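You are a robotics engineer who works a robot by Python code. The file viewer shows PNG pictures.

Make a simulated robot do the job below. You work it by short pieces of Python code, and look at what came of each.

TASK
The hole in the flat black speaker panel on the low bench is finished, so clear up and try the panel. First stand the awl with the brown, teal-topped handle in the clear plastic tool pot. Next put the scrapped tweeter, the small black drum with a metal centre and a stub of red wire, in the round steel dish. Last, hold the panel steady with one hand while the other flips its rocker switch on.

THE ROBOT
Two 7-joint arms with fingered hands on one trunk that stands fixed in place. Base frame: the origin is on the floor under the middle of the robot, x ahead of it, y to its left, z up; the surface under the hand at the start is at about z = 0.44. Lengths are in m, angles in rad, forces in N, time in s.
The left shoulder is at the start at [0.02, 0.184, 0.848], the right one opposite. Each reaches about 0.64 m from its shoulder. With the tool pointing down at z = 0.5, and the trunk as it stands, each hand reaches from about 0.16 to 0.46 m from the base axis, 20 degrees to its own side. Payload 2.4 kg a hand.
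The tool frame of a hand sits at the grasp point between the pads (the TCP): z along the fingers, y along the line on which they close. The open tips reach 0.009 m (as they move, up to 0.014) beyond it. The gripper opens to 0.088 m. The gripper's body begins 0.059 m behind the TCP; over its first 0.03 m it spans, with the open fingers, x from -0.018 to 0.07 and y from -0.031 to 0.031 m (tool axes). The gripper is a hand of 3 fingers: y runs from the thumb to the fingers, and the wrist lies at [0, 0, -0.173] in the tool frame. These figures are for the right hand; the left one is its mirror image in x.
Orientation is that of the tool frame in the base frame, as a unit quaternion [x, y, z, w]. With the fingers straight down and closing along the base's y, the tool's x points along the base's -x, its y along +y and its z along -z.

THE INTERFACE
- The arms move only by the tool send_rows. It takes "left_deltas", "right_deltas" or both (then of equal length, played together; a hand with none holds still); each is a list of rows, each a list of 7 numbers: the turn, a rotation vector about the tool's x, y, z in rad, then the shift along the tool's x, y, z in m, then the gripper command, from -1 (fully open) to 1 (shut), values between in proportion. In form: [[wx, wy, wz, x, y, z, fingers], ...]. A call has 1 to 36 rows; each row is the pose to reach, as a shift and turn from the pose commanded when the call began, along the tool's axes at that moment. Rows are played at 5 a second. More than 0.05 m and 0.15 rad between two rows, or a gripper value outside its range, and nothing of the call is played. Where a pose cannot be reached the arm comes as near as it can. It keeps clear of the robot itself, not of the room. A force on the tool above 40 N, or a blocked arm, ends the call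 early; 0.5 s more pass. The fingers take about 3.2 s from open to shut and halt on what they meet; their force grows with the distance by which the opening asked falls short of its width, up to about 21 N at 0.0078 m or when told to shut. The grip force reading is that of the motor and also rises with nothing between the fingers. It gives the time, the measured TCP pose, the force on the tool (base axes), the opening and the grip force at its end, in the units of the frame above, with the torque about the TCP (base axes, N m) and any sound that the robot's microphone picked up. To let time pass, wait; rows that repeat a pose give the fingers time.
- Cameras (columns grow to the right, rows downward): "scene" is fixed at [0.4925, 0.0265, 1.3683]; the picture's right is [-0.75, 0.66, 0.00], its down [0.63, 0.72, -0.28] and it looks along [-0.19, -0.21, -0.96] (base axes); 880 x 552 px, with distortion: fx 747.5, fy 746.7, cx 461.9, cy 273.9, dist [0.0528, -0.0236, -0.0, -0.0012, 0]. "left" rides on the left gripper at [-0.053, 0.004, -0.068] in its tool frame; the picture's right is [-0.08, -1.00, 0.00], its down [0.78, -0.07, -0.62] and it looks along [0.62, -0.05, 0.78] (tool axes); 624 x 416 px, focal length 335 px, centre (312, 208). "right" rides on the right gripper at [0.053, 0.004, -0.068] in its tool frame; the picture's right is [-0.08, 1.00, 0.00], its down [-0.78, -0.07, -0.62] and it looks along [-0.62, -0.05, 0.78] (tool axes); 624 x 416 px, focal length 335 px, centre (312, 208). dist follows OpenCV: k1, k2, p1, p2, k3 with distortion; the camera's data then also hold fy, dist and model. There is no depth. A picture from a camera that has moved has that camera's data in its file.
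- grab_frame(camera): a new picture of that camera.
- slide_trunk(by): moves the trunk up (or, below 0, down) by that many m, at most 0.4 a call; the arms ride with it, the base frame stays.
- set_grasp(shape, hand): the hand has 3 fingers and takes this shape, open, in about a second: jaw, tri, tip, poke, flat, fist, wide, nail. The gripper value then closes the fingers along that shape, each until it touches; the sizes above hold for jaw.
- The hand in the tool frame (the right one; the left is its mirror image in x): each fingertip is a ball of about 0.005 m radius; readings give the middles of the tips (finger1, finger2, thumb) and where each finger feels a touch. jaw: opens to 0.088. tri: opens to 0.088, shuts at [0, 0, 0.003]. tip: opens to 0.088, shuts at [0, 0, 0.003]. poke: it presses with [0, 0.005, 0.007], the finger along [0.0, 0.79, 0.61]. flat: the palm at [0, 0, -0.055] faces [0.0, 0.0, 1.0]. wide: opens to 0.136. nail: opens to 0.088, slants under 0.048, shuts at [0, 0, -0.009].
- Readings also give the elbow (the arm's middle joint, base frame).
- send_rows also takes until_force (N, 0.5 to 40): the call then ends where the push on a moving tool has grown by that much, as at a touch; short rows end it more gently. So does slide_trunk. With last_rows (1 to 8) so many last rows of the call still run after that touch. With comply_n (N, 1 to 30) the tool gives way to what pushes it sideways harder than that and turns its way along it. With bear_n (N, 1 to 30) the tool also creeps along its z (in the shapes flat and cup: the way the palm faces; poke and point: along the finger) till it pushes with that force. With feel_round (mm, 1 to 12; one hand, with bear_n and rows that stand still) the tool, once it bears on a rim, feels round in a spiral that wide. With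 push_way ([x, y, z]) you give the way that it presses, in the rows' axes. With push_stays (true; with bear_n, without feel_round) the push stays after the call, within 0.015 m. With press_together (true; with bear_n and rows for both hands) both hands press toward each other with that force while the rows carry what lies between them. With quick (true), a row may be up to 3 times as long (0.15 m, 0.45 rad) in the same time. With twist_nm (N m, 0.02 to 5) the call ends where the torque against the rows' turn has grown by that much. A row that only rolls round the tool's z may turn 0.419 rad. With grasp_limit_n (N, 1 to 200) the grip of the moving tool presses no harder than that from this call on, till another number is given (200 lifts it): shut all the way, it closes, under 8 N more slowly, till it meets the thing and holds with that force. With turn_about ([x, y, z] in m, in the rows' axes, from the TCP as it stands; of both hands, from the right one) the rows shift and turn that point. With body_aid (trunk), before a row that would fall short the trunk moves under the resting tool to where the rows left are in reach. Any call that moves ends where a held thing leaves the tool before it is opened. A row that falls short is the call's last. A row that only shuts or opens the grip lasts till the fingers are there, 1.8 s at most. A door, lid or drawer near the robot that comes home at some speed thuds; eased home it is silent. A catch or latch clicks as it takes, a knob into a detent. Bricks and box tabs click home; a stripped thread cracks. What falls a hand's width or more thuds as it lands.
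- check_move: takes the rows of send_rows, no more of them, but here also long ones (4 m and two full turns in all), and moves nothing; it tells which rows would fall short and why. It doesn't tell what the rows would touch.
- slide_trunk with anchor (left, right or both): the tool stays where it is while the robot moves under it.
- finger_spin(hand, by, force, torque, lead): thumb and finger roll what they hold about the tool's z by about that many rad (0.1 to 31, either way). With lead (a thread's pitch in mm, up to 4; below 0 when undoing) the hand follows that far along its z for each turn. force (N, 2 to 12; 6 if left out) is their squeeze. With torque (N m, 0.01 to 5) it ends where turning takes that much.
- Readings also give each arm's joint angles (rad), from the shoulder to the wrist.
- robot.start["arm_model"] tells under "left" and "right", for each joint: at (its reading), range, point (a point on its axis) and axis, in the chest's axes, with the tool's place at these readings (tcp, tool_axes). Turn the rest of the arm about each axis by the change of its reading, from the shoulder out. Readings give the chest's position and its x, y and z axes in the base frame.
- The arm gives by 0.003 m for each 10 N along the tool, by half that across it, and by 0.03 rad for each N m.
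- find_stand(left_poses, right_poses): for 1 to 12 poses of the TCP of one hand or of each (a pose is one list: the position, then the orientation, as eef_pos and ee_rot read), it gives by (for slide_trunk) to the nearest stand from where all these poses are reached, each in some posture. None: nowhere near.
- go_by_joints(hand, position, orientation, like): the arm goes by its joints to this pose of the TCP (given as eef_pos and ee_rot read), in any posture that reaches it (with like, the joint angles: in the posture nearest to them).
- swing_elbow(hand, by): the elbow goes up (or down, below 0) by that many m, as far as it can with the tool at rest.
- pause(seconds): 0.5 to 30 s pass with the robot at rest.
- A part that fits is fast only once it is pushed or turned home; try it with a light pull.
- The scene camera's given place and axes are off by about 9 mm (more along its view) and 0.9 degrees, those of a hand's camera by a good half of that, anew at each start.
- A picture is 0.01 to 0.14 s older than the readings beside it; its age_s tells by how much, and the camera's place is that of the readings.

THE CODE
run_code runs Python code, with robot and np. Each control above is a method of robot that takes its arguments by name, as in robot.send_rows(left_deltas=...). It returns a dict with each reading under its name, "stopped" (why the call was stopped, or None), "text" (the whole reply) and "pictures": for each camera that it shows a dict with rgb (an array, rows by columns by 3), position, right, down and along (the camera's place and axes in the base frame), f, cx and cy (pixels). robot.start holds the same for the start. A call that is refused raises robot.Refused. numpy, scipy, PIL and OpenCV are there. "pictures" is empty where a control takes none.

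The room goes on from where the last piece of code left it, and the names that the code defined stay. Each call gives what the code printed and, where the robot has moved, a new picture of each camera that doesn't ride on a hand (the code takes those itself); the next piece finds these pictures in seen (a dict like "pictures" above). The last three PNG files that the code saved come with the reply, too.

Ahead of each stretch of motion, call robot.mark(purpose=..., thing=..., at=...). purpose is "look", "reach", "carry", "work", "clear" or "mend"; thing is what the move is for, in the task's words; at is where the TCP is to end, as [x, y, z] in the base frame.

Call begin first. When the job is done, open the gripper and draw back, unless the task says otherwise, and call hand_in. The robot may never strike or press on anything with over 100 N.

Request:
begin()

```text
The code runs in /workdir/runs/start0.
time_s: 0.0
left_eef_pos: [0.327, -0.0048, 0.7679]
left_ee_rot: [0.0, 1.0, 0.0, 0.0]
left_force: [1.1, -0.1, -0.2]
left_torque: [0.01, 0.0, 0.01]
left_grip_width: 0.0878
left_grip_force: 0.0
left_shape: jaw
left_fingertips: [[-0.0087, 0.0485, 0.0036], [0.0089, 0.0497, 0.0027], [-0.0002, -0.0502, 0.0026]]
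left_joint angles: [2.128, 0.143, 1.227, 1.511, 2.147, 1.386, -0.354]
left_elbow: [0.2274, 0.1908, 0.9659]
right_eef_pos: [0.327, -0.2732, 0.7354]
right_ee_rot: [0.0, 1.0, 0.0, 0.0]
right_force: [-0.8, 0.0, -0.5]
right_torque: [0.03, -0.01, 0.0]
right_grip_width: 0.0878
right_grip_force: 0.0
right_shape: jaw
right_fingertips: [[0.0083, 0.0493, 0.0044], [-0.0082, 0.0484, 0.0034], [0.0001, -0.05, 0.0032]]
right_joint angles: [2.672, 0.393, -0.031, 1.806, -0.442, -0.873, -1.492]
right_elbow: [0.145, -0.277, 1.0333]
trunk travel left (down, up): [-0.061, 0.769]
chest position: [0.0, 0.0005, 0.848]
chest axes: [[1.0, 0.0, -0.0003], [0.0, 1.0, 0.0001], [0.0003, -0.0001, 1.0]]
at 0 s; pictures: scene
```

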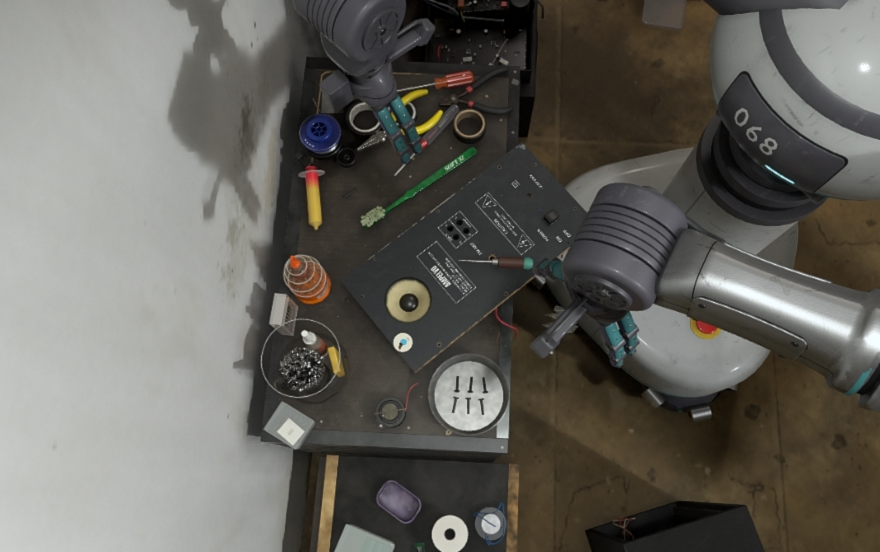

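```python
from PIL import Image
import cv2, json
print(robot.start.keys())
print(robot.start['arm_model'])
sc=robot.start['pictures']['scene']
print({k:v for k,v in sc.items() if k!='rgb'})
def save(rgb,name,box=None,s=1):
    im=Image.fromarray(np.asarray(rgb).astype(np.uint8))
    if box: im=im.crop(box)
    if s!=1: im=im.resize((int(im.width*s),int(im.height*s)),Image.BICUBIC)
    im.save(name)
save(sc['rgb'],'a.png',(240,120,620,470),3.5)
L=robot.grab_frame(camera='left');R=robot.grab_frame(camera='right')
print(L['text'])
print(L.keys())
save(L['pictures']['left']['rgb'],'l.png',None,2);save(R['pictures']['right']['rgb'],'r.png',None,2)
```

```text
dict_keys(['stopped', 'text', 'time_s', 'left_eef_pos', 'left_ee_rot', 'left_force', 'left_torque', 'left_grip_width', 'left_grip_force', 'left_shape', 'left_fingertips', 'left_joint angles', 'left_elbow', 'right_eef_pos', 'right_ee_rot', 'right_force', 'right_torque', 'right_grip_width', 'right_grip_force', 'right_shape', 'right_fingertips', 'right_joint angles', 'right_elbow', 'trunk travel left (down, up)', 'chest position', 'chest axes', 'pictures', 'arm_model'])
{'left': {'at': [2.12791, 0.14277, 1.22662, 1.51163, 2.14658, 1.38527, -0.35448], 'range': [[-1.15192, 2.96706], [-0.40143, 2.56563], [-2.56563, 2.56563], [0.03491, 2.51327], [-2.86234, 2.86234], [-2.00713, 2.00713], [-3.00197, 3.00197]], 'point': [[0.0198, 0.1233, 0.0002], [0.0198, 0.1844, 0.0002], [0.0801, 0.1946, 0.0378], [0.2284, 0.194, 0.1198], [0.274, 0.134, 0.1208], [0.3252, -0.0043, 0.0932], [0.3253, -0.0043, 0.0382]], 'axis': [[0.0, -1.0, 0.0001], [-0.529, 0.0001, 0.8486], [-0.84, -0.1423, -0.5236], [0.4572, 0.334, -0.8243], [-0.3413, 0.9217, 0.1841], [0.9378, 0.3472, 0.0004], [-0.0005, 0.0001, 1.0]], 'slides': [False, False, False, False, False, False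, False], 'tcp': [0.3253, -0.0044, -0.0799], 'tool_axes': [[-1.0, -0.0001, -0.0005], [-0.0001, 1.0, -0.0001], [0.0005, -0.0001, -1.0]]}, 'right': {'at': [2.67192, 0.3934, -0.03211, 1.80572, -0.44104, -0.87301, -1.49191], 'range': [[-1.15192, 2.96706], [-0.40143, 2.56563], [-2.56563, 2.56563], [0.03491, 2.51327], [-2.86234, 2.86234], [-2.00713, 2.00713], [-3.00197, 3.00197]], 'point': [[0.0198, -0.1231, 0.0002], [0.0198, -0.1842, 0.0003], [0.0498, -0.2117, 0.0594], [0.1429, -0.2767, 0.1852], [0.213, -0.2824, 0.1579], [0.3277, -0.2733, 0.0615], [0.3277, -0.2733, 0.0065]], 'axis': [[0.0, -1.0, 0.0001], [0.8918, 0.0, -0.4524], [0.4178, -0.3832, 0.8238], [0.2019, 0.9232, 0.327], [0.7642, 0.0603, -0.6422], [0.0789, -0.9969, 0.0002], [0.0004, -0.0002, -1.0]], 'slides': [False, False, False, False, False, False, False], 'tcp': [0.3278, -0.2733, -0.1116], 'tool_axes': [[-1.0, -0.0001, -0.0004], [-0.0001, 1.0, -0.0002], [0.0004, -0.0002, -1.0]]}}
{'position': array([0.4925, 0.0265, 1.3683]), 'right': array([-0.751 ,  0.6603,  0.    ]), 'down': array([ 0.633 ,  0.72  , -0.2844]), 'along': array([-0.1878, -0.2136, -0.9587]), 'f': 747.5, 'cx': 461.9, 'cy': 273.9, 'fy': 746.7, 'dist': array([ 0.0528, -0.0236, -0.    , -0.0012,  0.    ]), 'model': 'radial', 'age_s': 0.083}
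taken
dict_keys(['stopped', 'text', 'taken', 'pictures'])
at 0 s; pictures: a.png, l.png, r.png
```

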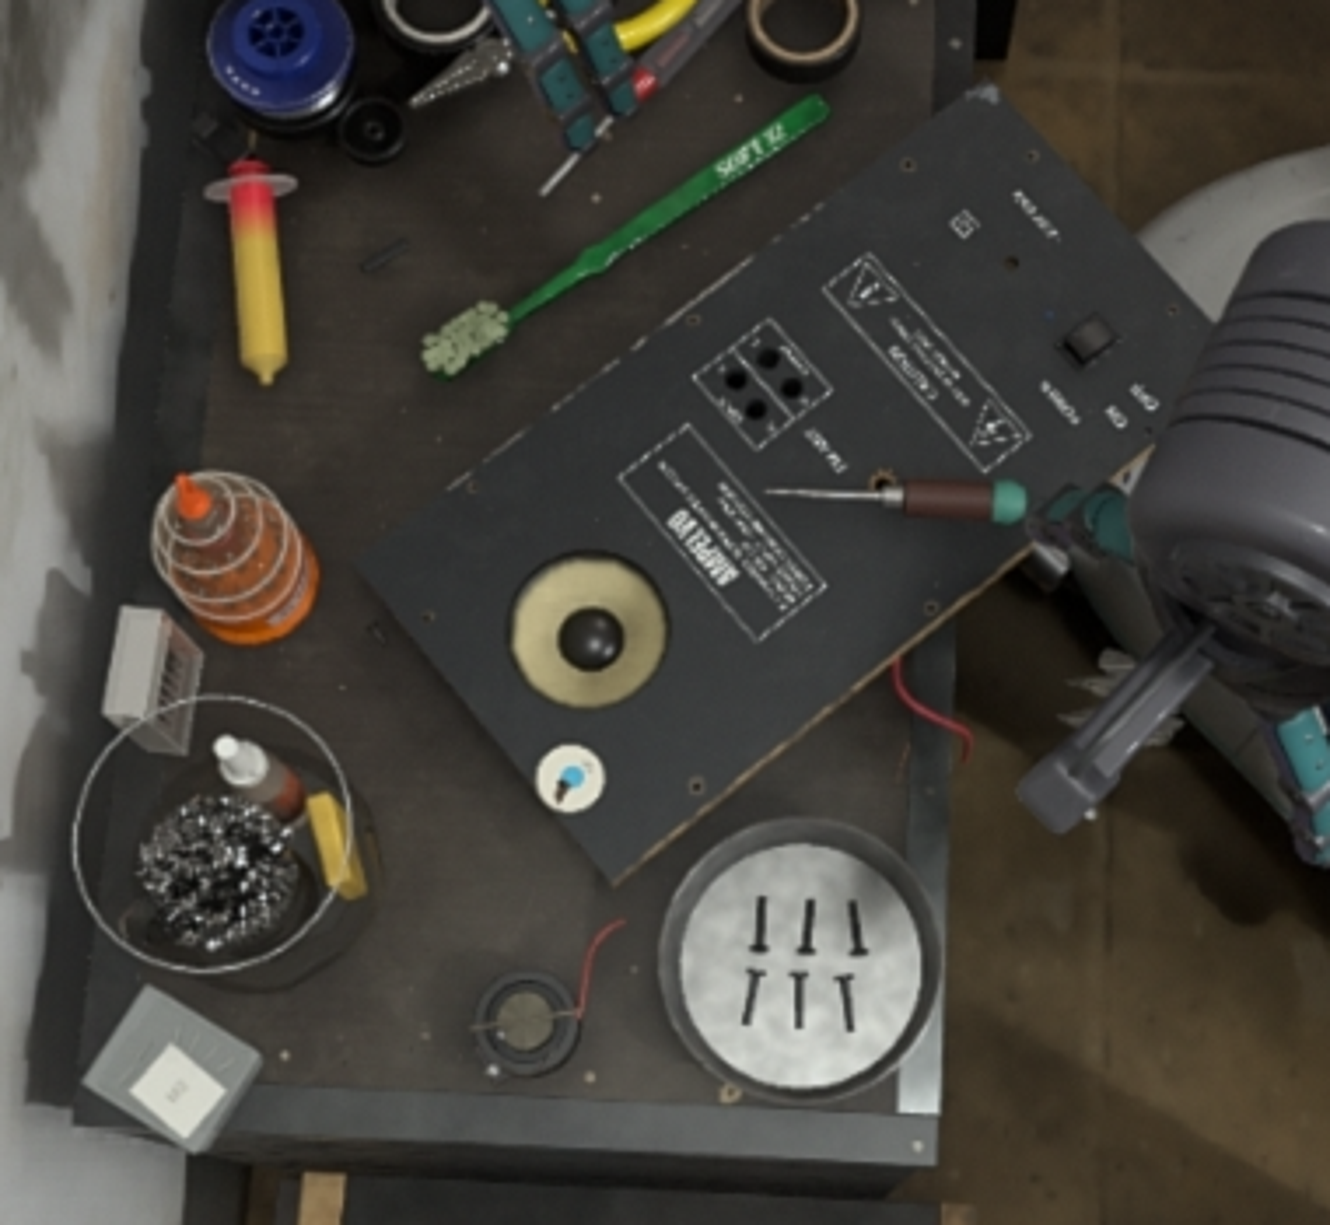

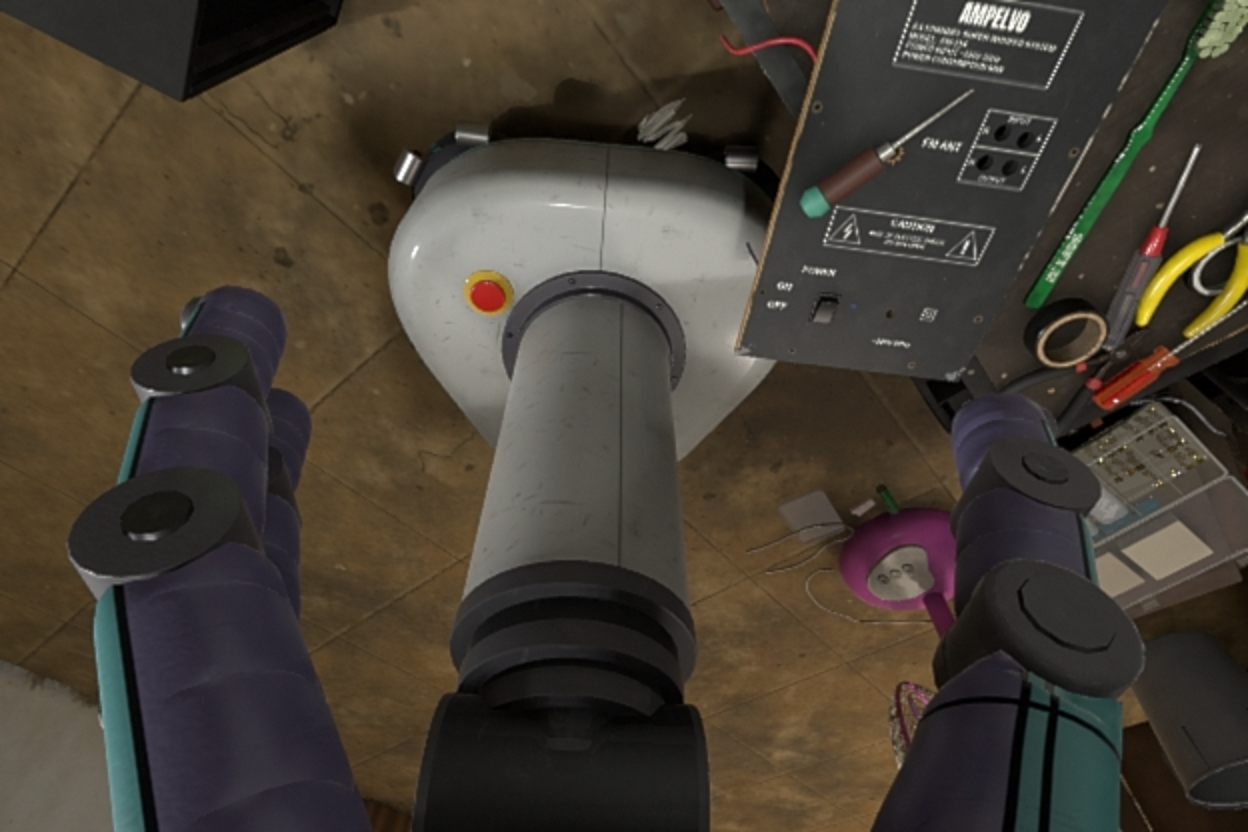

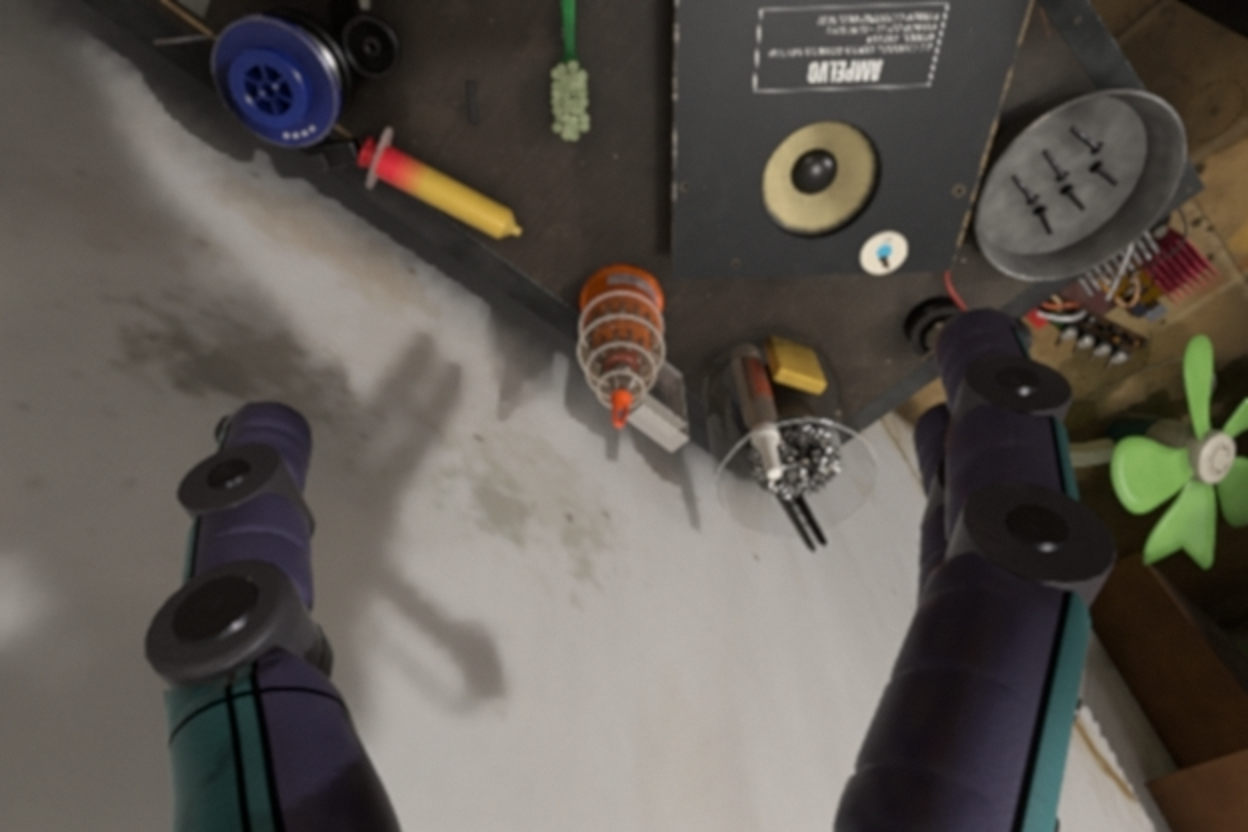

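```python
from scipy.spatial.transform import Rotation as Rot
from PIL import ImageDraw
l0=L['pictures']['left'];r0=R['pictures']['right']
for c in (l0,r0): print({k:v for k,v in c.items() if k!='rgb'})
def ray(c,u,v):
    fx=c['f'];fy=c.get('fy',fx)
    if 'dist' in c and c['dist'] is not None:
        K=np.array([[fx,0,c['cx']],[0,fy,c['cy']],[0,0,1]])
        x,y=cv2.undistortPoints(np.array([[[u,v]]],float),K,np.array(c['dist'],float))[0,0]
    else: x=(u-c['cx'])/fx;y=(v-c['cy'])/fy
    d=np.array(c['along'])+x*np.array(c['right'])+y*np.array(c['down'])
    return np.array(c['position'],float),d/np.linalg.norm(d)
def onz(c,u,v,z):
    o,d=ray(c,u,v);return o+d*(z-o[2])/d[2]
def proj(c,p):
    q=np.array(p,float)-c['position'];z=q@c['along'];x=q@c['right']/z;y=q@c['down']/z
    if 'dist' in c and c['dist'] is not None:
        k1,k2,p1,p2,k3=c['dist'];r2=x*x+y*y;f=1+k1*r2+k2*r2*r2+k3*r2**3
        x,y=x*f+2*p1*x*y+p2*(r2+2*x*x),y*f+p1*(r2+2*y*y)+2*p2*x*y
    return np.array([c['cx']+c['f']*x,c['cy']+c.get('fy',c['f'])*y])
def tri(*obs):
    A=np.zeros((3,3));b=np.zeros(3);rs=[ray(*o) for o in obs]
    for o,d in rs:
        M=np.eye(3)-np.outer(d,d);A+=M;b+=M@o
    p=np.linalg.solve(A,b)
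    return p,[float(np.linalg.norm(np.cross(p-o,d))) for o,d in rs]
def crop(c,name,box,s=6,grid=10,gamma=1.0):
    rgb=np.asarray(c['rgb']).astype(float)
    rgb=(255*(rgb/255)**gamma).astype(np.uint8)
    im=Image.fromarray(rgb).crop(box);im=im.resize((im.width*s,im.height*s),Image.BICUBIC)
    d=ImageDraw.Draw(im)
    for u in range((box[0]//grid+1)*grid,box[2],grid):
        X=(u-box[0]+.5)*s;d.line([(X,0),(X,8)],fill=(255,255,0));d.text((X+2,8),str(u),fill=(255,255,0))
    for v in range((box[1]//grid+1)*grid,box[3],grid):
        Y=(v-box[1]+.5)*s;d.line([(0,Y),(8,Y)],fill=(255,255,0));d.text((10,Y-5),str(v),fill=(255,255,0))
        for u in range((box[0]//grid+1)*grid,box[2],grid):
            X=(u-box[0]+.5)*s;d.point([(X,Y)],fill=(255,255,0))
    im.save(name)
np.set_printoptions(precision=4,suppress=True)
crop(sc,'a.png',(430,140,600,320),7,gamma=.7)
crop(l0,'l.png',(360,0,560,200),6,gamma=.7)
crop(sc,'b.png',(250,270,430,450),7,gamma=.7)
```

```text
{'position': array([ 3.795e-01, -6.000e-04,  8.382e-01]), 'right': array([ 8.300e-02, -9.966e-01,  9.000e-04]), 'down': array([-0.7816, -0.0646,  0.6204]), 'along': array([-0.6182, -0.0522, -0.7843]), 'f': 334.7, 'cx': 312.0, 'cy': 208.0, 'age_s': 0.022}
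{'position': array([ 0.2767, -0.2689,  0.8047]), 'right': array([ 8.600e-02,  9.963e-01, -2.000e-04]), 'down': array([ 0.7809, -0.0672,  0.6212]), 'along': array([ 0.6188, -0.0535, -0.7837]), 'f': 334.7, 'cx': 312.0, 'cy': 208.0, 'age_s': 0.027}
at 0 s; pictures: a.png, l.png, b.png
```

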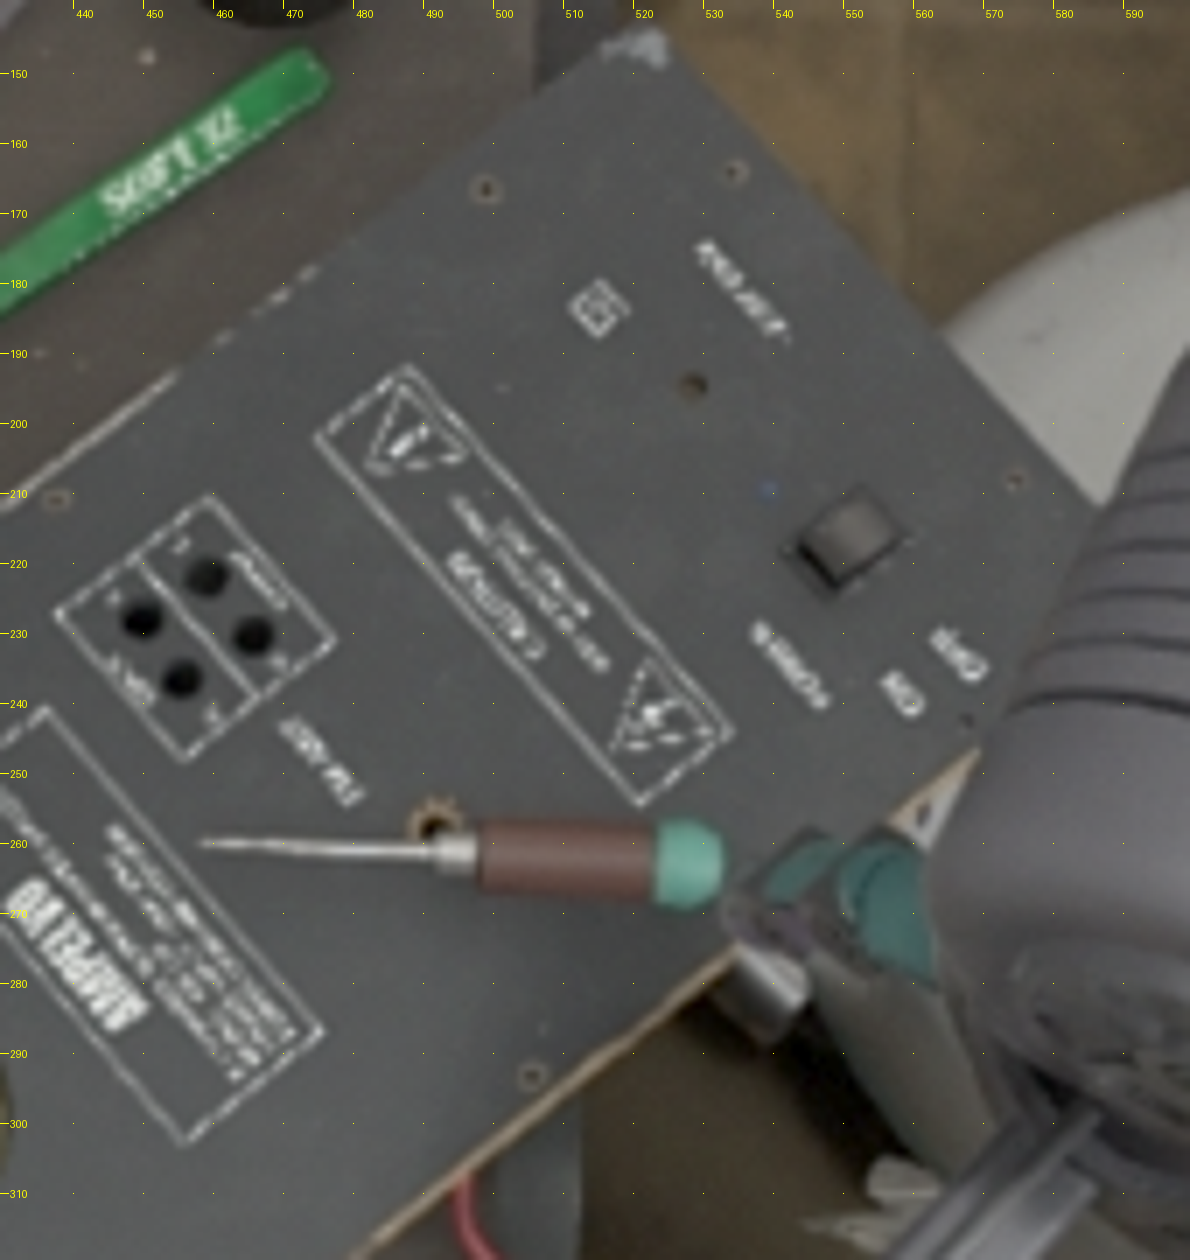

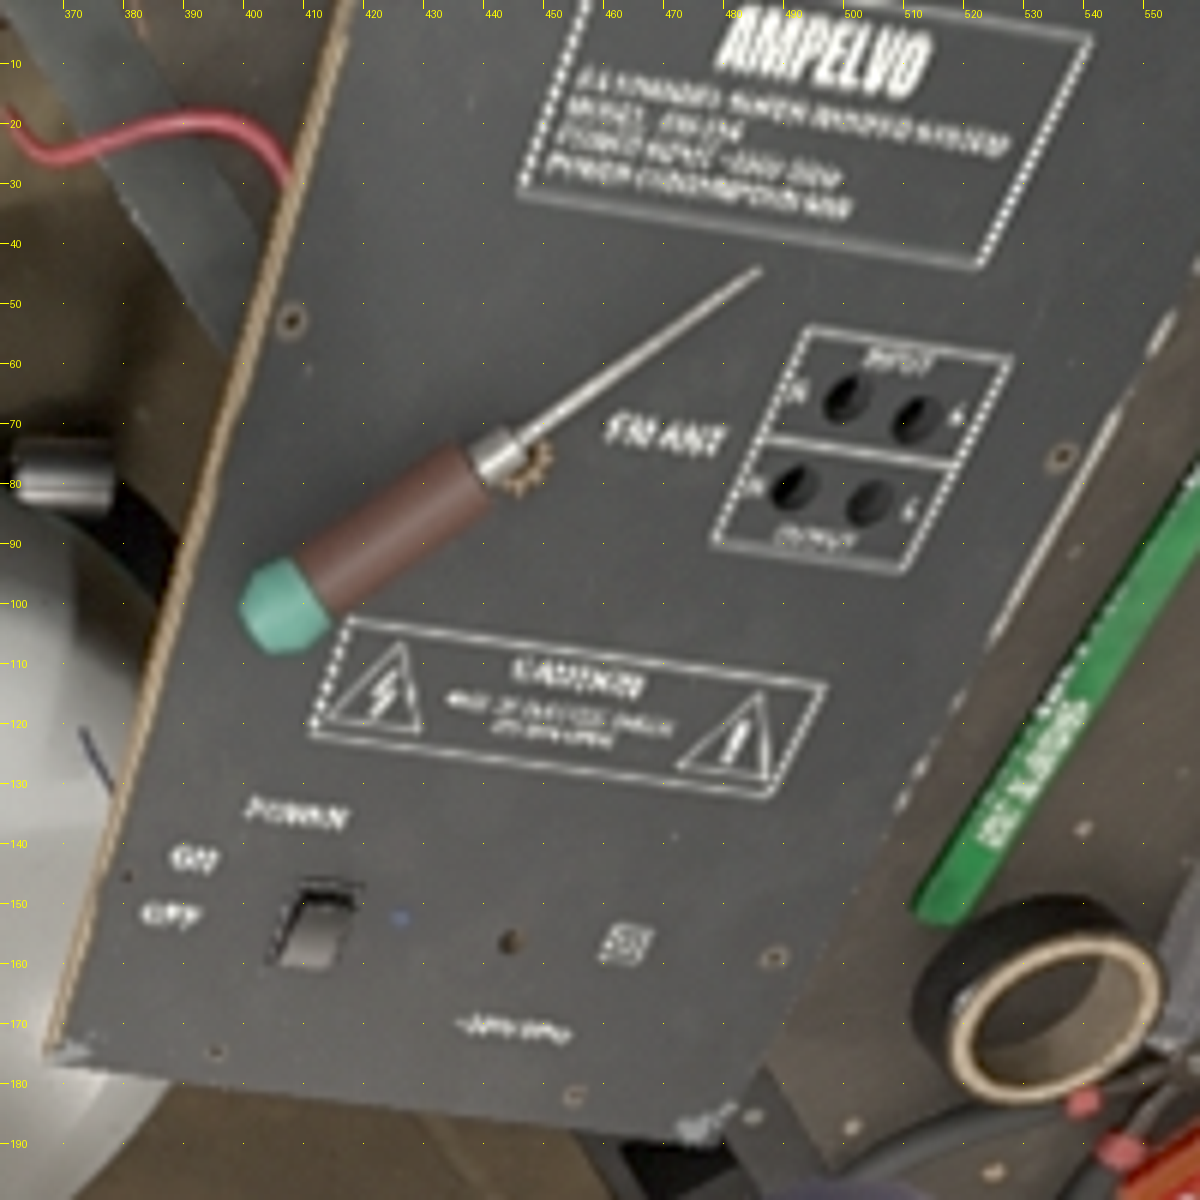

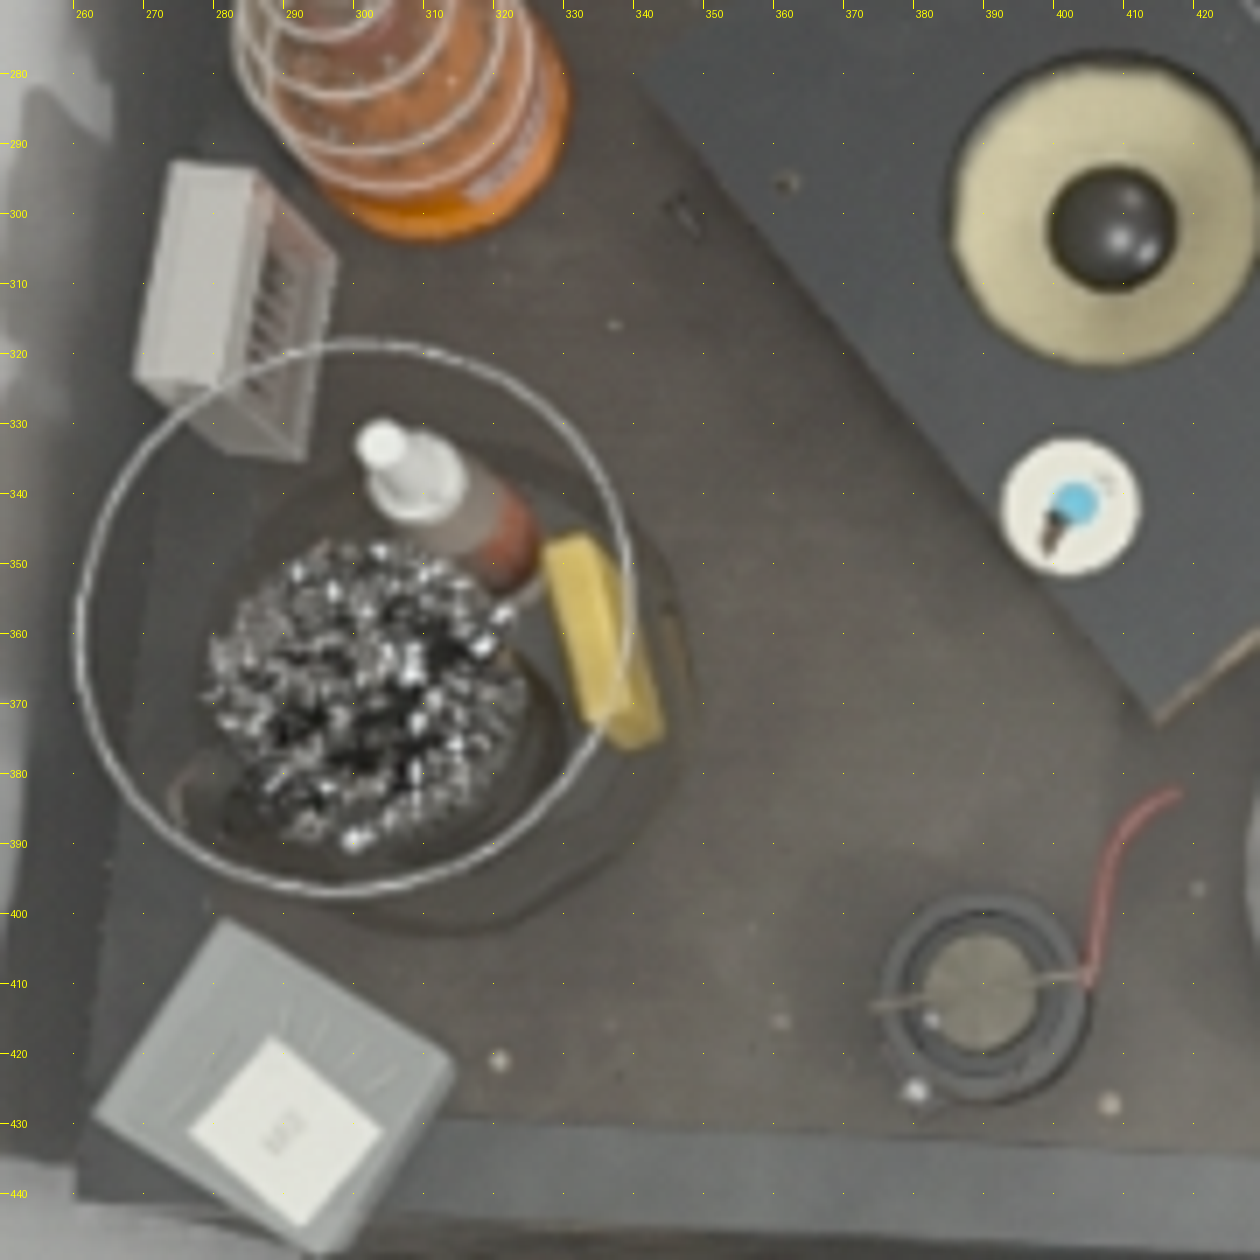

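```python
crop(r0,'a.png',(330,0,610,160),5,gamma=.7)
crop(r0,'r.png',(320,130,500,290),7,gamma=.7)
crop(sc,'b.png',(340,230,530,450),6,gamma=.7)
```

```text
at 0 s; pictures: a.png, r.png, b.png
```

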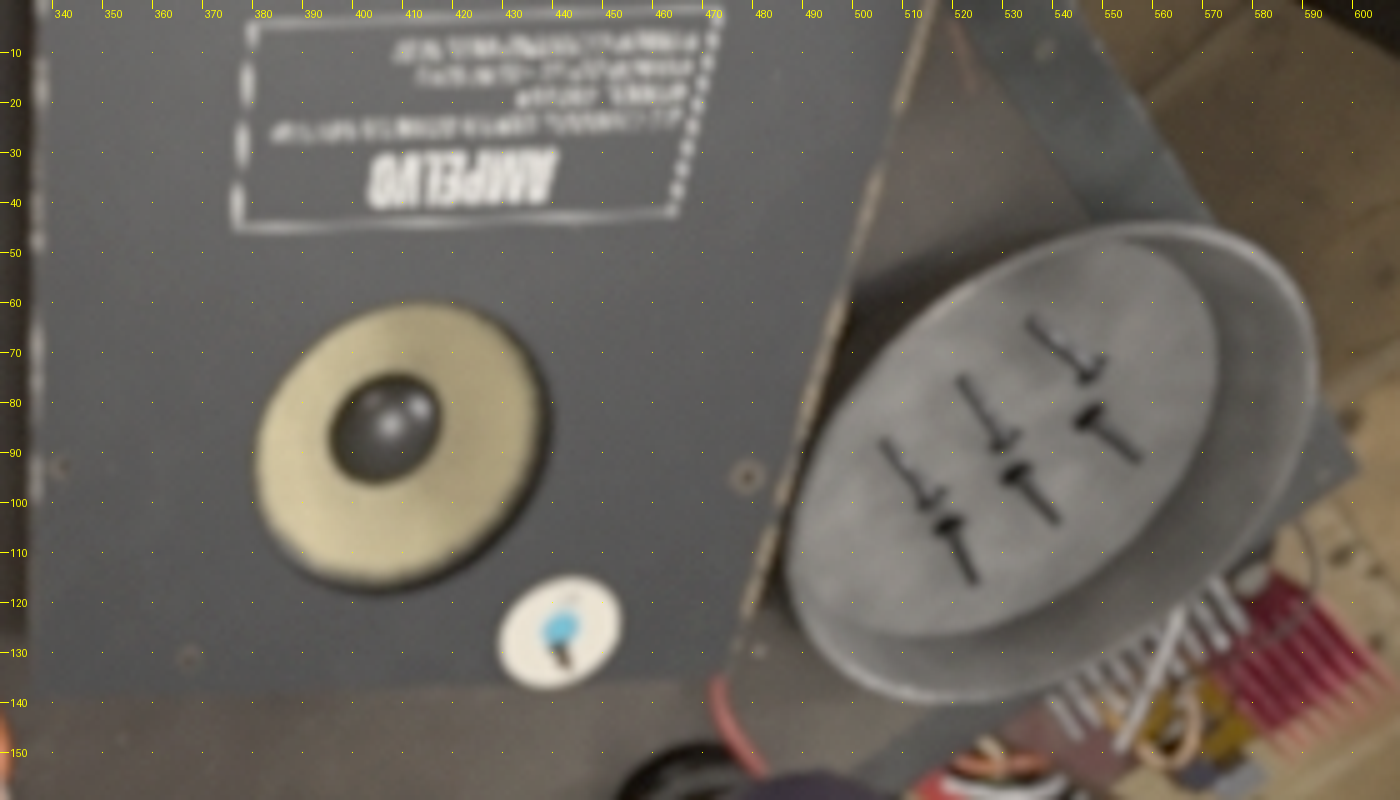

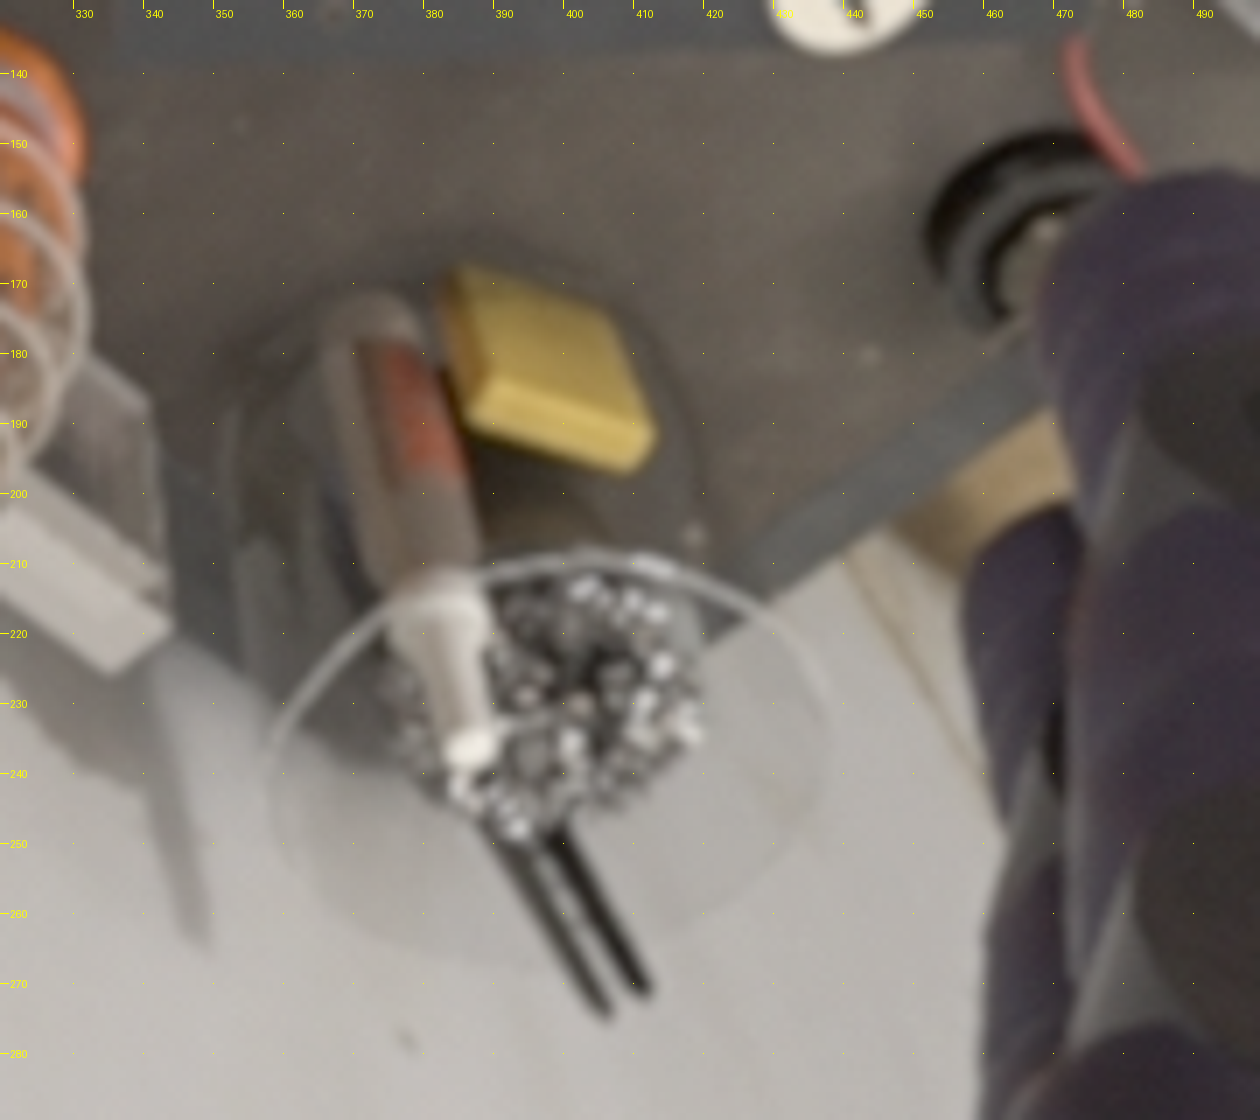

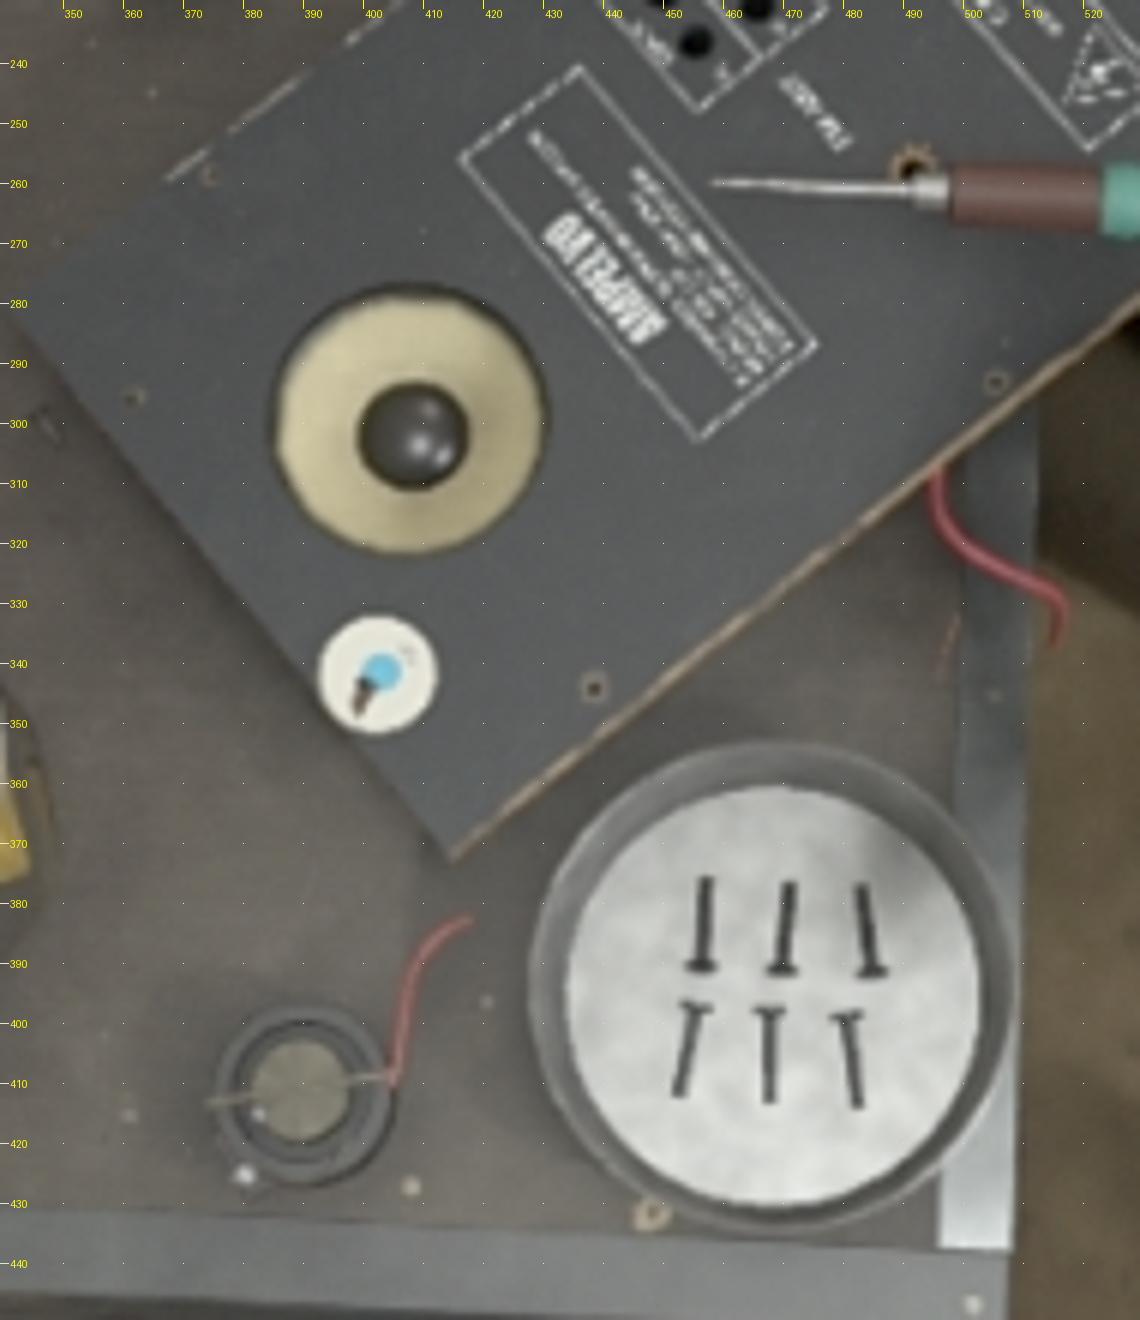

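```python
from scipy.optimize import least_squares
views={'s':(sc,'scene'),'l0':(l0,'left'),'r0':(r0,'right')}
pts={
'A':{'s':(436,240.5),'l0':(522.5,44),'r0':(380,4.5)},
'B':{'s':(475.5,286.7),'l0':(446,31.7),'r0':(473.3,1.2)},
'C':{'s':(416,255.7),'l0':(541.3,5.8),'r0':(376.5,45.3)},
'D':{'s':(456,302.8),'r0':(464,42.5)},
'c1':{'s':(474.5,202),'l0':(497,113.7)},'c2':{'s':(487.8,191.7),'l0':(488,132)},'c3':{'s':(521,254.3),'l0':(417.5,102.5)},'c4':{'s':(534.3,244.2),'l0':(411.3,121.7)},
'i1':{'s':(437.3,227.2),'l0':(528,59)},'i2':{'s':(459.3,210.3),'l0':(510,94.5)},'i3':{'s':(477.3,230.8),'l0':(478.3,90)},'i4':{'s':(456,248),'l0':(494,54)},
'h1':{'s':(499,166.5),'l0':(488.5,159)},'h2':{'s':(534.5,164),'l0':(455.2,182)},'h3':{'s':(574.7,208),'l0':(395.5,174.8)},'h4':{'s':(505.5,293.2),'l0':(408,52.8)},'h5':{'s':(437.5,211),'l0':(536.3,75.5)},'h6':{'s':(528.6,194.5),'l0':(444.3,156.5)},
'led':{'s':(539.3,209.4),'l0':(426.2,152.4)},
'h7':{'s':(438.5,344.2),'r0':(479,95)},'h8':{'s':(361.7,295.7),'r0':(367.5,131)},'h9':{'s':(374.5,258.5),'r0':(341.5,93)},'st':{'s':(403,341.3),'r0':(441.7,125.3)},
}
panel_keys=list(pts)
for i,(a,b) in enumerate([((456.3,390.5),(515.5,100.3)),((469.8,391.2),(530.3,88.5)),((484.7,391.5),(547.5,74.3)),((455.5,397.2),(518.7,104.5)),((467.7,398),(532.5,94)),((480.5,399),(547,83)),((457,375.5),(505.7,87)),((471,376.5),(521.5,74.5)),((483,377),(535,63)),((452.5,412.3),(525,116.3)),((467.7,413.3),(541,104.3)),((482.3,414),(557.5,92))]):
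    pts['scr%d'%i]={'s':a,'r0':b}
pts.update({'b1':{'s':(361,415.3),'r0':(444,180)},'b2':{'s':(321,421),'r0':(418.7,206)},'b3':{'s':(337.3,316),'r0':(354,147.3)},
'b4':{'s':(450.5,147.5),'l0':(540,137.5)},
'bottle':{'s':(304,333),'r0':(387,236)},'awltip':{'s':(458,260),'l0':(486,44.3)},'wiretip':{'s':(418,383),'r0':(473.3,135)}})
def adj(c,x):
    M=np.array([c['right'],c['down'],c['along']]).T
    U,_,Vt=np.linalg.svd(M);M=U@Vt
    M2=M@Rot.from_rotvec(x[:3]).as_matrix()
    d=dict(c);d['position']=np.array(c['position'])+M@x[3:6];d['right'],d['down'],d['along']=M2.T
    return d
cams=['scene','left','right']
def ba(extra=None):
    keys=list(pts)
    P0=np.array([tri(*[(views[v][0],*uv) for v,uv in pts[k].items()])[0] for k in keys])
    def res(x):
        cs={v:adj(c,x[6*cams.index(n):6*cams.index(n)+6]) for v,(c,n) in views.items()}
        P=x[18:].reshape(-1,3);r=[]
        for k,p in zip(keys,P):
            for v,uv in pts[k].items(): r+=list((proj(cs[v],p)-uv)/(0.4 if v in('s','l0','r0') else 0.8))
        r+=list(x[0:3]/0.009)+list(x[3:6]/np.array([.005,.005,.009]))
        for j in (6,12): r+=list(x[j:j+3]/0.005)+list(x[j+3:j+6]/.003)
        if extra: r+=list(extra(dict(zip(keys,P)),x))
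        return np.array(r)
    s=least_squares(res,np.r_[np.zeros(18),P0.ravel()],x_scale=.01)
    print('cost',s.cost,len(s.fun));print(s.x[:18].reshape(3,6))
    return dict(zip(cams,s.x[:18].reshape(3,6))),dict(zip(keys,s.x[18:].reshape(-1,3)))
X,P=ba()
for k in P: print(k,P[k])
```

```text
cost 53.68215231029868 192
[[-0.0104  0.0051  0.0143 -0.0025  0.0032 -0.0067]
 [-0.0002  0.0018 -0.0023  0.0023 -0.0017  0.0024]
 [-0.0014  0.002  -0.0028  0.0017  0.0002 -0.0031]]
A [ 0.3207 -0.2137  0.4813]
B [ 0.3247 -0.1361  0.481 ]
C [ 0.3526 -0.2156  0.4811]
D [ 0.3564 -0.1374  0.4806]
c1 [ 0.2497 -0.2198  0.4803]
c2 [ 0.2277 -0.2187  0.4805]
c3 [ 0.2532 -0.1297  0.4771]
c4 [ 0.2329 -0.1273  0.4817]
i1 [ 0.3076 -0.2262  0.4804]
i2 [ 0.2716 -0.2244  0.4804]
i3 [ 0.2735 -0.1886  0.4809]
i4 [ 0.3094 -0.1892  0.4827]
h1 [ 0.1923 -0.2354  0.4783]
h2 [ 0.1554 -0.2072  0.4773]
h3 [ 0.159  -0.1286  0.4762]
h4 [ 0.3026 -0.1054  0.4792]
h5 [ 0.293  -0.2422  0.4809]
h6 [ 0.1897 -0.1819  0.4754]
led [ 0.1941 -0.1576  0.477 ]
h7 [ 0.4062 -0.1131  0.4801]
h8 [ 0.4358 -0.2218  0.4798]
h9 [ 0.3932 -0.2479  0.4798]
st [ 0.4356 -0.1447  0.48  ]
scr0 [ 0.4258 -0.0601  0.4535]
scr1 [ 0.4141 -0.0483  0.4535]
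scr2 [ 0.4007 -0.0357  0.4537]
scr3 [ 0.4316 -0.0546  0.4522]
scr4 [ 0.421  -0.0437  0.4525]
scr5 [ 0.4103 -0.0323  0.4526]
scr6 [ 0.4119 -0.073   0.4504]
scr7 [ 0.4    -0.0605  0.4507]
scr8 [ 0.3895 -0.0502  0.4505]
scr9 [ 0.4463 -0.0434  0.4519]
scr10 [ 0.4335 -0.0303  0.4518]
scr11 [ 0.421  -0.0177  0.4522]
b1 [ 0.531  -0.1165  0.444 ]
b2 [ 0.5715 -0.1442  0.4441]
b3 [ 0.4735 -0.2325  0.4437]
b4 [ 0.2107 -0.3099  0.4447]
bottle [ 0.5159 -0.2103  0.5573]
awltip [ 0.3187 -0.1745  0.489 ]
wiretip [ 0.4571 -0.0995  0.4621]
at 0 s; pictures: none, as the robot has not moved
```

```python
pts.pop('c3');panel_keys.remove('c3');pts.pop('h6');panel_keys.remove('h6')
def extra(P,x):
    A=np.array([P[k] for k in panel_keys]);A=A-A.mean(0)
    co=np.linalg.lstsq(A[:,:2],A[:,2],rcond=None)[0]
    r=list((A[:,2]-A[:,:2]@co)/0.0004)+list(co/0.01)
    B=np.array([P[k][2] for k in('b1','b2','b3','b4')]);r+=list((B-B.mean())/0.0005)+[(B.mean()-.44)/.004]
    return r
X,P=ba(extra)
for k in P: print(k,P[k])
def cal(c,n): return adj(c,X[n])
S,L0,R0=cal(sc,'scene'),cal(l0,'left'),cal(r0,'right')
def circ(obs,x0):
    def res(x):
        return [np.linalg.norm(onz(c,u,v,x[2])[:2]-x[:2])-x[3] for c,uvs in obs for u,v in uvs]
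    s=least_squares(res,x0);return s.x,np.abs(s.fun).max()
print('pot rim',circ([(S,[(302,318.7),(260.7,361),(298,397),(339.7,356),(330,331.5),(273,332),(272,386),(328,384)]),(R0,[(404,209),(358,238),(438.5,236),(392,267.5),(370,220),(430,218)])],[.53,-.2,.55,.04]))
print('dish rim',circ([(S,[(468,353),(427.5,393),(509,394),(468,434.3)]),(R0,[(560,44),(593.5,75),(520,140),(486.5,110),(510,63),(570,120)])],[.42,-.05,.47,.05]))
print('dish floor',circ([(S,[(468,360.3),(434,395),(502.7,396),(468,430.5)]),(R0,[(573,70),(512,126.5),(550,111.5),(560,50)])],[.42,-.05,.45,.04]))
print('awl',tri((S,458,260),(L0,486,44.3)),tri((S,497.7,261.6),(L0,438.5,77.5)),tri((S,523,262.7),(L0,411.5,97.5)),tri((S,533,263),(L0,401.5,105)))
print('tweeter',onz(S,389.5,411.3,.46),onz(S,375.3,411.3,.46),onz(S,404.7,411.3,.46))
print('wool',tri((S,301.5,368),(R0,398,229)))
print('sponge',tri((S,327.2,347.5),(R0,386,188.5)),tri((S,333,345.8),(R0,389.5,183)),tri((S,333.5,372),(R0,409,197)))
print('panel corners',[onz(S,u,v,.48) for u,v in [(415,372.7),(339.5,281),(522.5,143)]],onz(L0,367,176,.479))
print('switch',tri((S,549.5,217),(L0,412,155)))
print('bench edge',[onz(S,u,v,.443) for u,v in [(508,437),(512.5,330),(518,125),(262,432),(305,62)]])
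```

```text
cost 56.921491953933725 212
[[-0.0125  0.0031  0.0159 -0.0009  0.002  -0.0089]
 [-0.0028  0.0008 -0.0044  0.002  -0.0031  0.002 ]
 [-0.0029  0.0008 -0.0032  0.0012 -0.0006 -0.0029]]
A [ 0.3208 -0.2143  0.4779]
B [ 0.3249 -0.1361  0.4779]
C [ 0.353  -0.2161  0.4779]
D [ 0.3568 -0.1375  0.4778]
c1 [ 0.2496 -0.2201  0.4779]
c2 [ 0.2274 -0.2191  0.4779]
c4 [ 0.2321 -0.1275  0.4779]
i1 [ 0.3077 -0.2266  0.4778]
i2 [ 0.2716 -0.2248  0.4778]
i3 [ 0.2733 -0.1889  0.4779]
i4 [ 0.3092 -0.1903  0.4779]
h1 [ 0.1928 -0.2348  0.4778]
h2 [ 0.1563 -0.2063  0.4778]
h3 [ 0.1604 -0.1275  0.4778]
h4 [ 0.3029 -0.1049  0.4778]
h5 [ 0.293  -0.2429  0.4779]
led [ 0.1951 -0.1565  0.4778]
h7 [ 0.4068 -0.1132  0.4778]
h8 [ 0.4365 -0.2224  0.4778]
h9 [ 0.3936 -0.2487  0.4778]
st [ 0.4364 -0.1449  0.4778]
scr0 [ 0.4267 -0.0598  0.4507]
scr1 [ 0.4149 -0.048   0.4507]
scr2 [ 0.4014 -0.0352  0.4509]
scr3 [ 0.4325 -0.0543  0.4494]
scr4 [ 0.4218 -0.0433  0.4497]
scr5 [ 0.4111 -0.0319  0.4497]
scr6 [ 0.4127 -0.0728  0.4475]
scr7 [ 0.4007 -0.0602  0.4478]
scr8 [ 0.3902 -0.0498  0.4476]
scr9 [ 0.4473 -0.0431  0.4491]
scr10 [ 0.4345 -0.0298  0.449 ]
scr11 [ 0.4218 -0.0172  0.4494]
b1 [ 0.5324 -0.1167  0.4415]
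b2 [ 0.5732 -0.1446  0.4415]
b3 [ 0.4745 -0.2332  0.4414]
b4 [ 0.2102 -0.3108  0.4415]
bottle [ 0.5168 -0.2109  0.5557]
awltip [ 0.3188 -0.1748  0.486 ]
wiretip [ 0.4581 -0.0994  0.4595]
pot rim (array([ 0.5376, -0.1961,  0.542 ,  0.0438]), np.float64(0.0006332122080849392))
dish rim (array([ 0.4184, -0.0463,  0.465 ,  0.0501]), np.float64(0.0022897046659121))
dish floor (array([ 0.4184, -0.0461,  0.4443,  0.0428]), np.float64(0.000662404638052845))
awl (array([ 0.319 , -0.1747,  0.4862]), [0.00023801481043809265, 0.00023801481043799003]) (array([ 0.2836, -0.1405,  0.4834]), [0.00015890467147461516, 0.00015890467147458993]) (array([ 0.2617, -0.1179,  0.4856]), [6.709861666881783e-05, 6.709861666879605e-05]) (array([ 0.253 , -0.1092,  0.4863]), [0.0001249009315844849, 0.0001249009315845248])
tweeter [ 0.5036 -0.0946  0.46  ] [ 0.5162 -0.1061  0.46  ] [ 0.49   -0.0822  0.46  ]
wool (array([ 0.5449, -0.191 ,  0.517 ]), [0.0014386031591116213, 0.001438603159111813])
sponge (array([ 0.5093, -0.1997,  0.4829]), [9.573930652228834e-05, 9.573930652233358e-05]) (array([ 0.5026, -0.1964,  0.4823]), [0.00042996318819190634, 0.00042996318819183267]) (array([ 0.5227, -0.1717,  0.4845]), [0.00043973977463159457, 0.0004397397746315768])
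panel corners [array([ 0.4511, -0.106 ,  0.48  ]), array([ 0.4451, -0.2548,  0.48  ]), array([ 0.148, -0.238,  0.48 ])] [ 0.1564 -0.0914  0.479 ]
switch (array([ 0.1935, -0.139 ,  0.4827]), [0.001025007744621355, 0.0010250077446213668])
bench edge [array([0.417 , 0.0238, 0.443 ]), array([ 0.3218, -0.0691,  0.443 ]), array([ 0.1197, -0.2727,  0.443 ]), array([ 0.6341, -0.1826,  0.443 ]), array([ 0.2744, -0.5437,  0.443 ])]
at 0 s; pictures: none, as the robot has not moved
```

```python
def grab(cam,n=1):
    fr=[robot.grab_frame(camera=cam)['pictures'][cam] for _ in range(n)]
    c=dict(fr[-1]);c['rgb']=np.mean([f['rgb'].astype(float) for f in fr],0);return c
sA=grab('scene',6);rA=grab('right',6)
print(np.abs(sA['rgb']-sc['rgb']).mean())
def enh(c,lo,hi):
    d=dict(c);d['rgb']=np.clip((np.asarray(c['rgb'],float)-lo)/(hi-lo),0,1)*255;return d
crop(enh(sA,10,110),'a.png',(235,305,365,415),10)
crop(enh(rA,10,170),'r.png',(335,155,455,285),9)
print('wall foot',[onz(S,u,v,0) for u,v in [(292,460),(283,548)]])
print('pot floor',[onz(S,u,v,.443) for u,v in [(314,403),(349,368),(314,333),(279,368)]])
print('bottle base',onz(S,320,348,.445),onz(R0,372,178,.445))
for z in (.48,.5,.52,.54,.56,.58):
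    p=onz(R0,409,273,z);print(p,proj(S,p))
```

```text
0.6571581988361878
wall foot [array([ 0.6905, -0.2087,  0.    ]), array([ 0.7926, -0.1042,  0.    ])]
pot floor [array([ 0.5657, -0.1672,  0.443 ]), array([ 0.5062, -0.1715,  0.443 ]), array([ 0.5104, -0.2355,  0.443 ]), array([ 0.5705, -0.2302,  0.443 ])]
bottle base [ 0.5169 -0.215   0.445 ] [ 0.5188 -0.2108  0.445 ]
[ 0.6679 -0.1571  0.48  ] [243.9473 466.7149]
[ 0.6438 -0.1639  0.5   ] [252.3996 446.8522]
[ 0.6197 -0.1706  0.52  ] [261.0933 426.3993]
[ 0.5956 -0.1774  0.54  ] [270.0395 405.3264]
[ 0.5715 -0.1841  0.56  ] [279.2505 383.6008]
[ 0.5474 -0.1909  0.58  ] [288.7395 361.1865]
at 0 s; pictures: a.png, r.png
```

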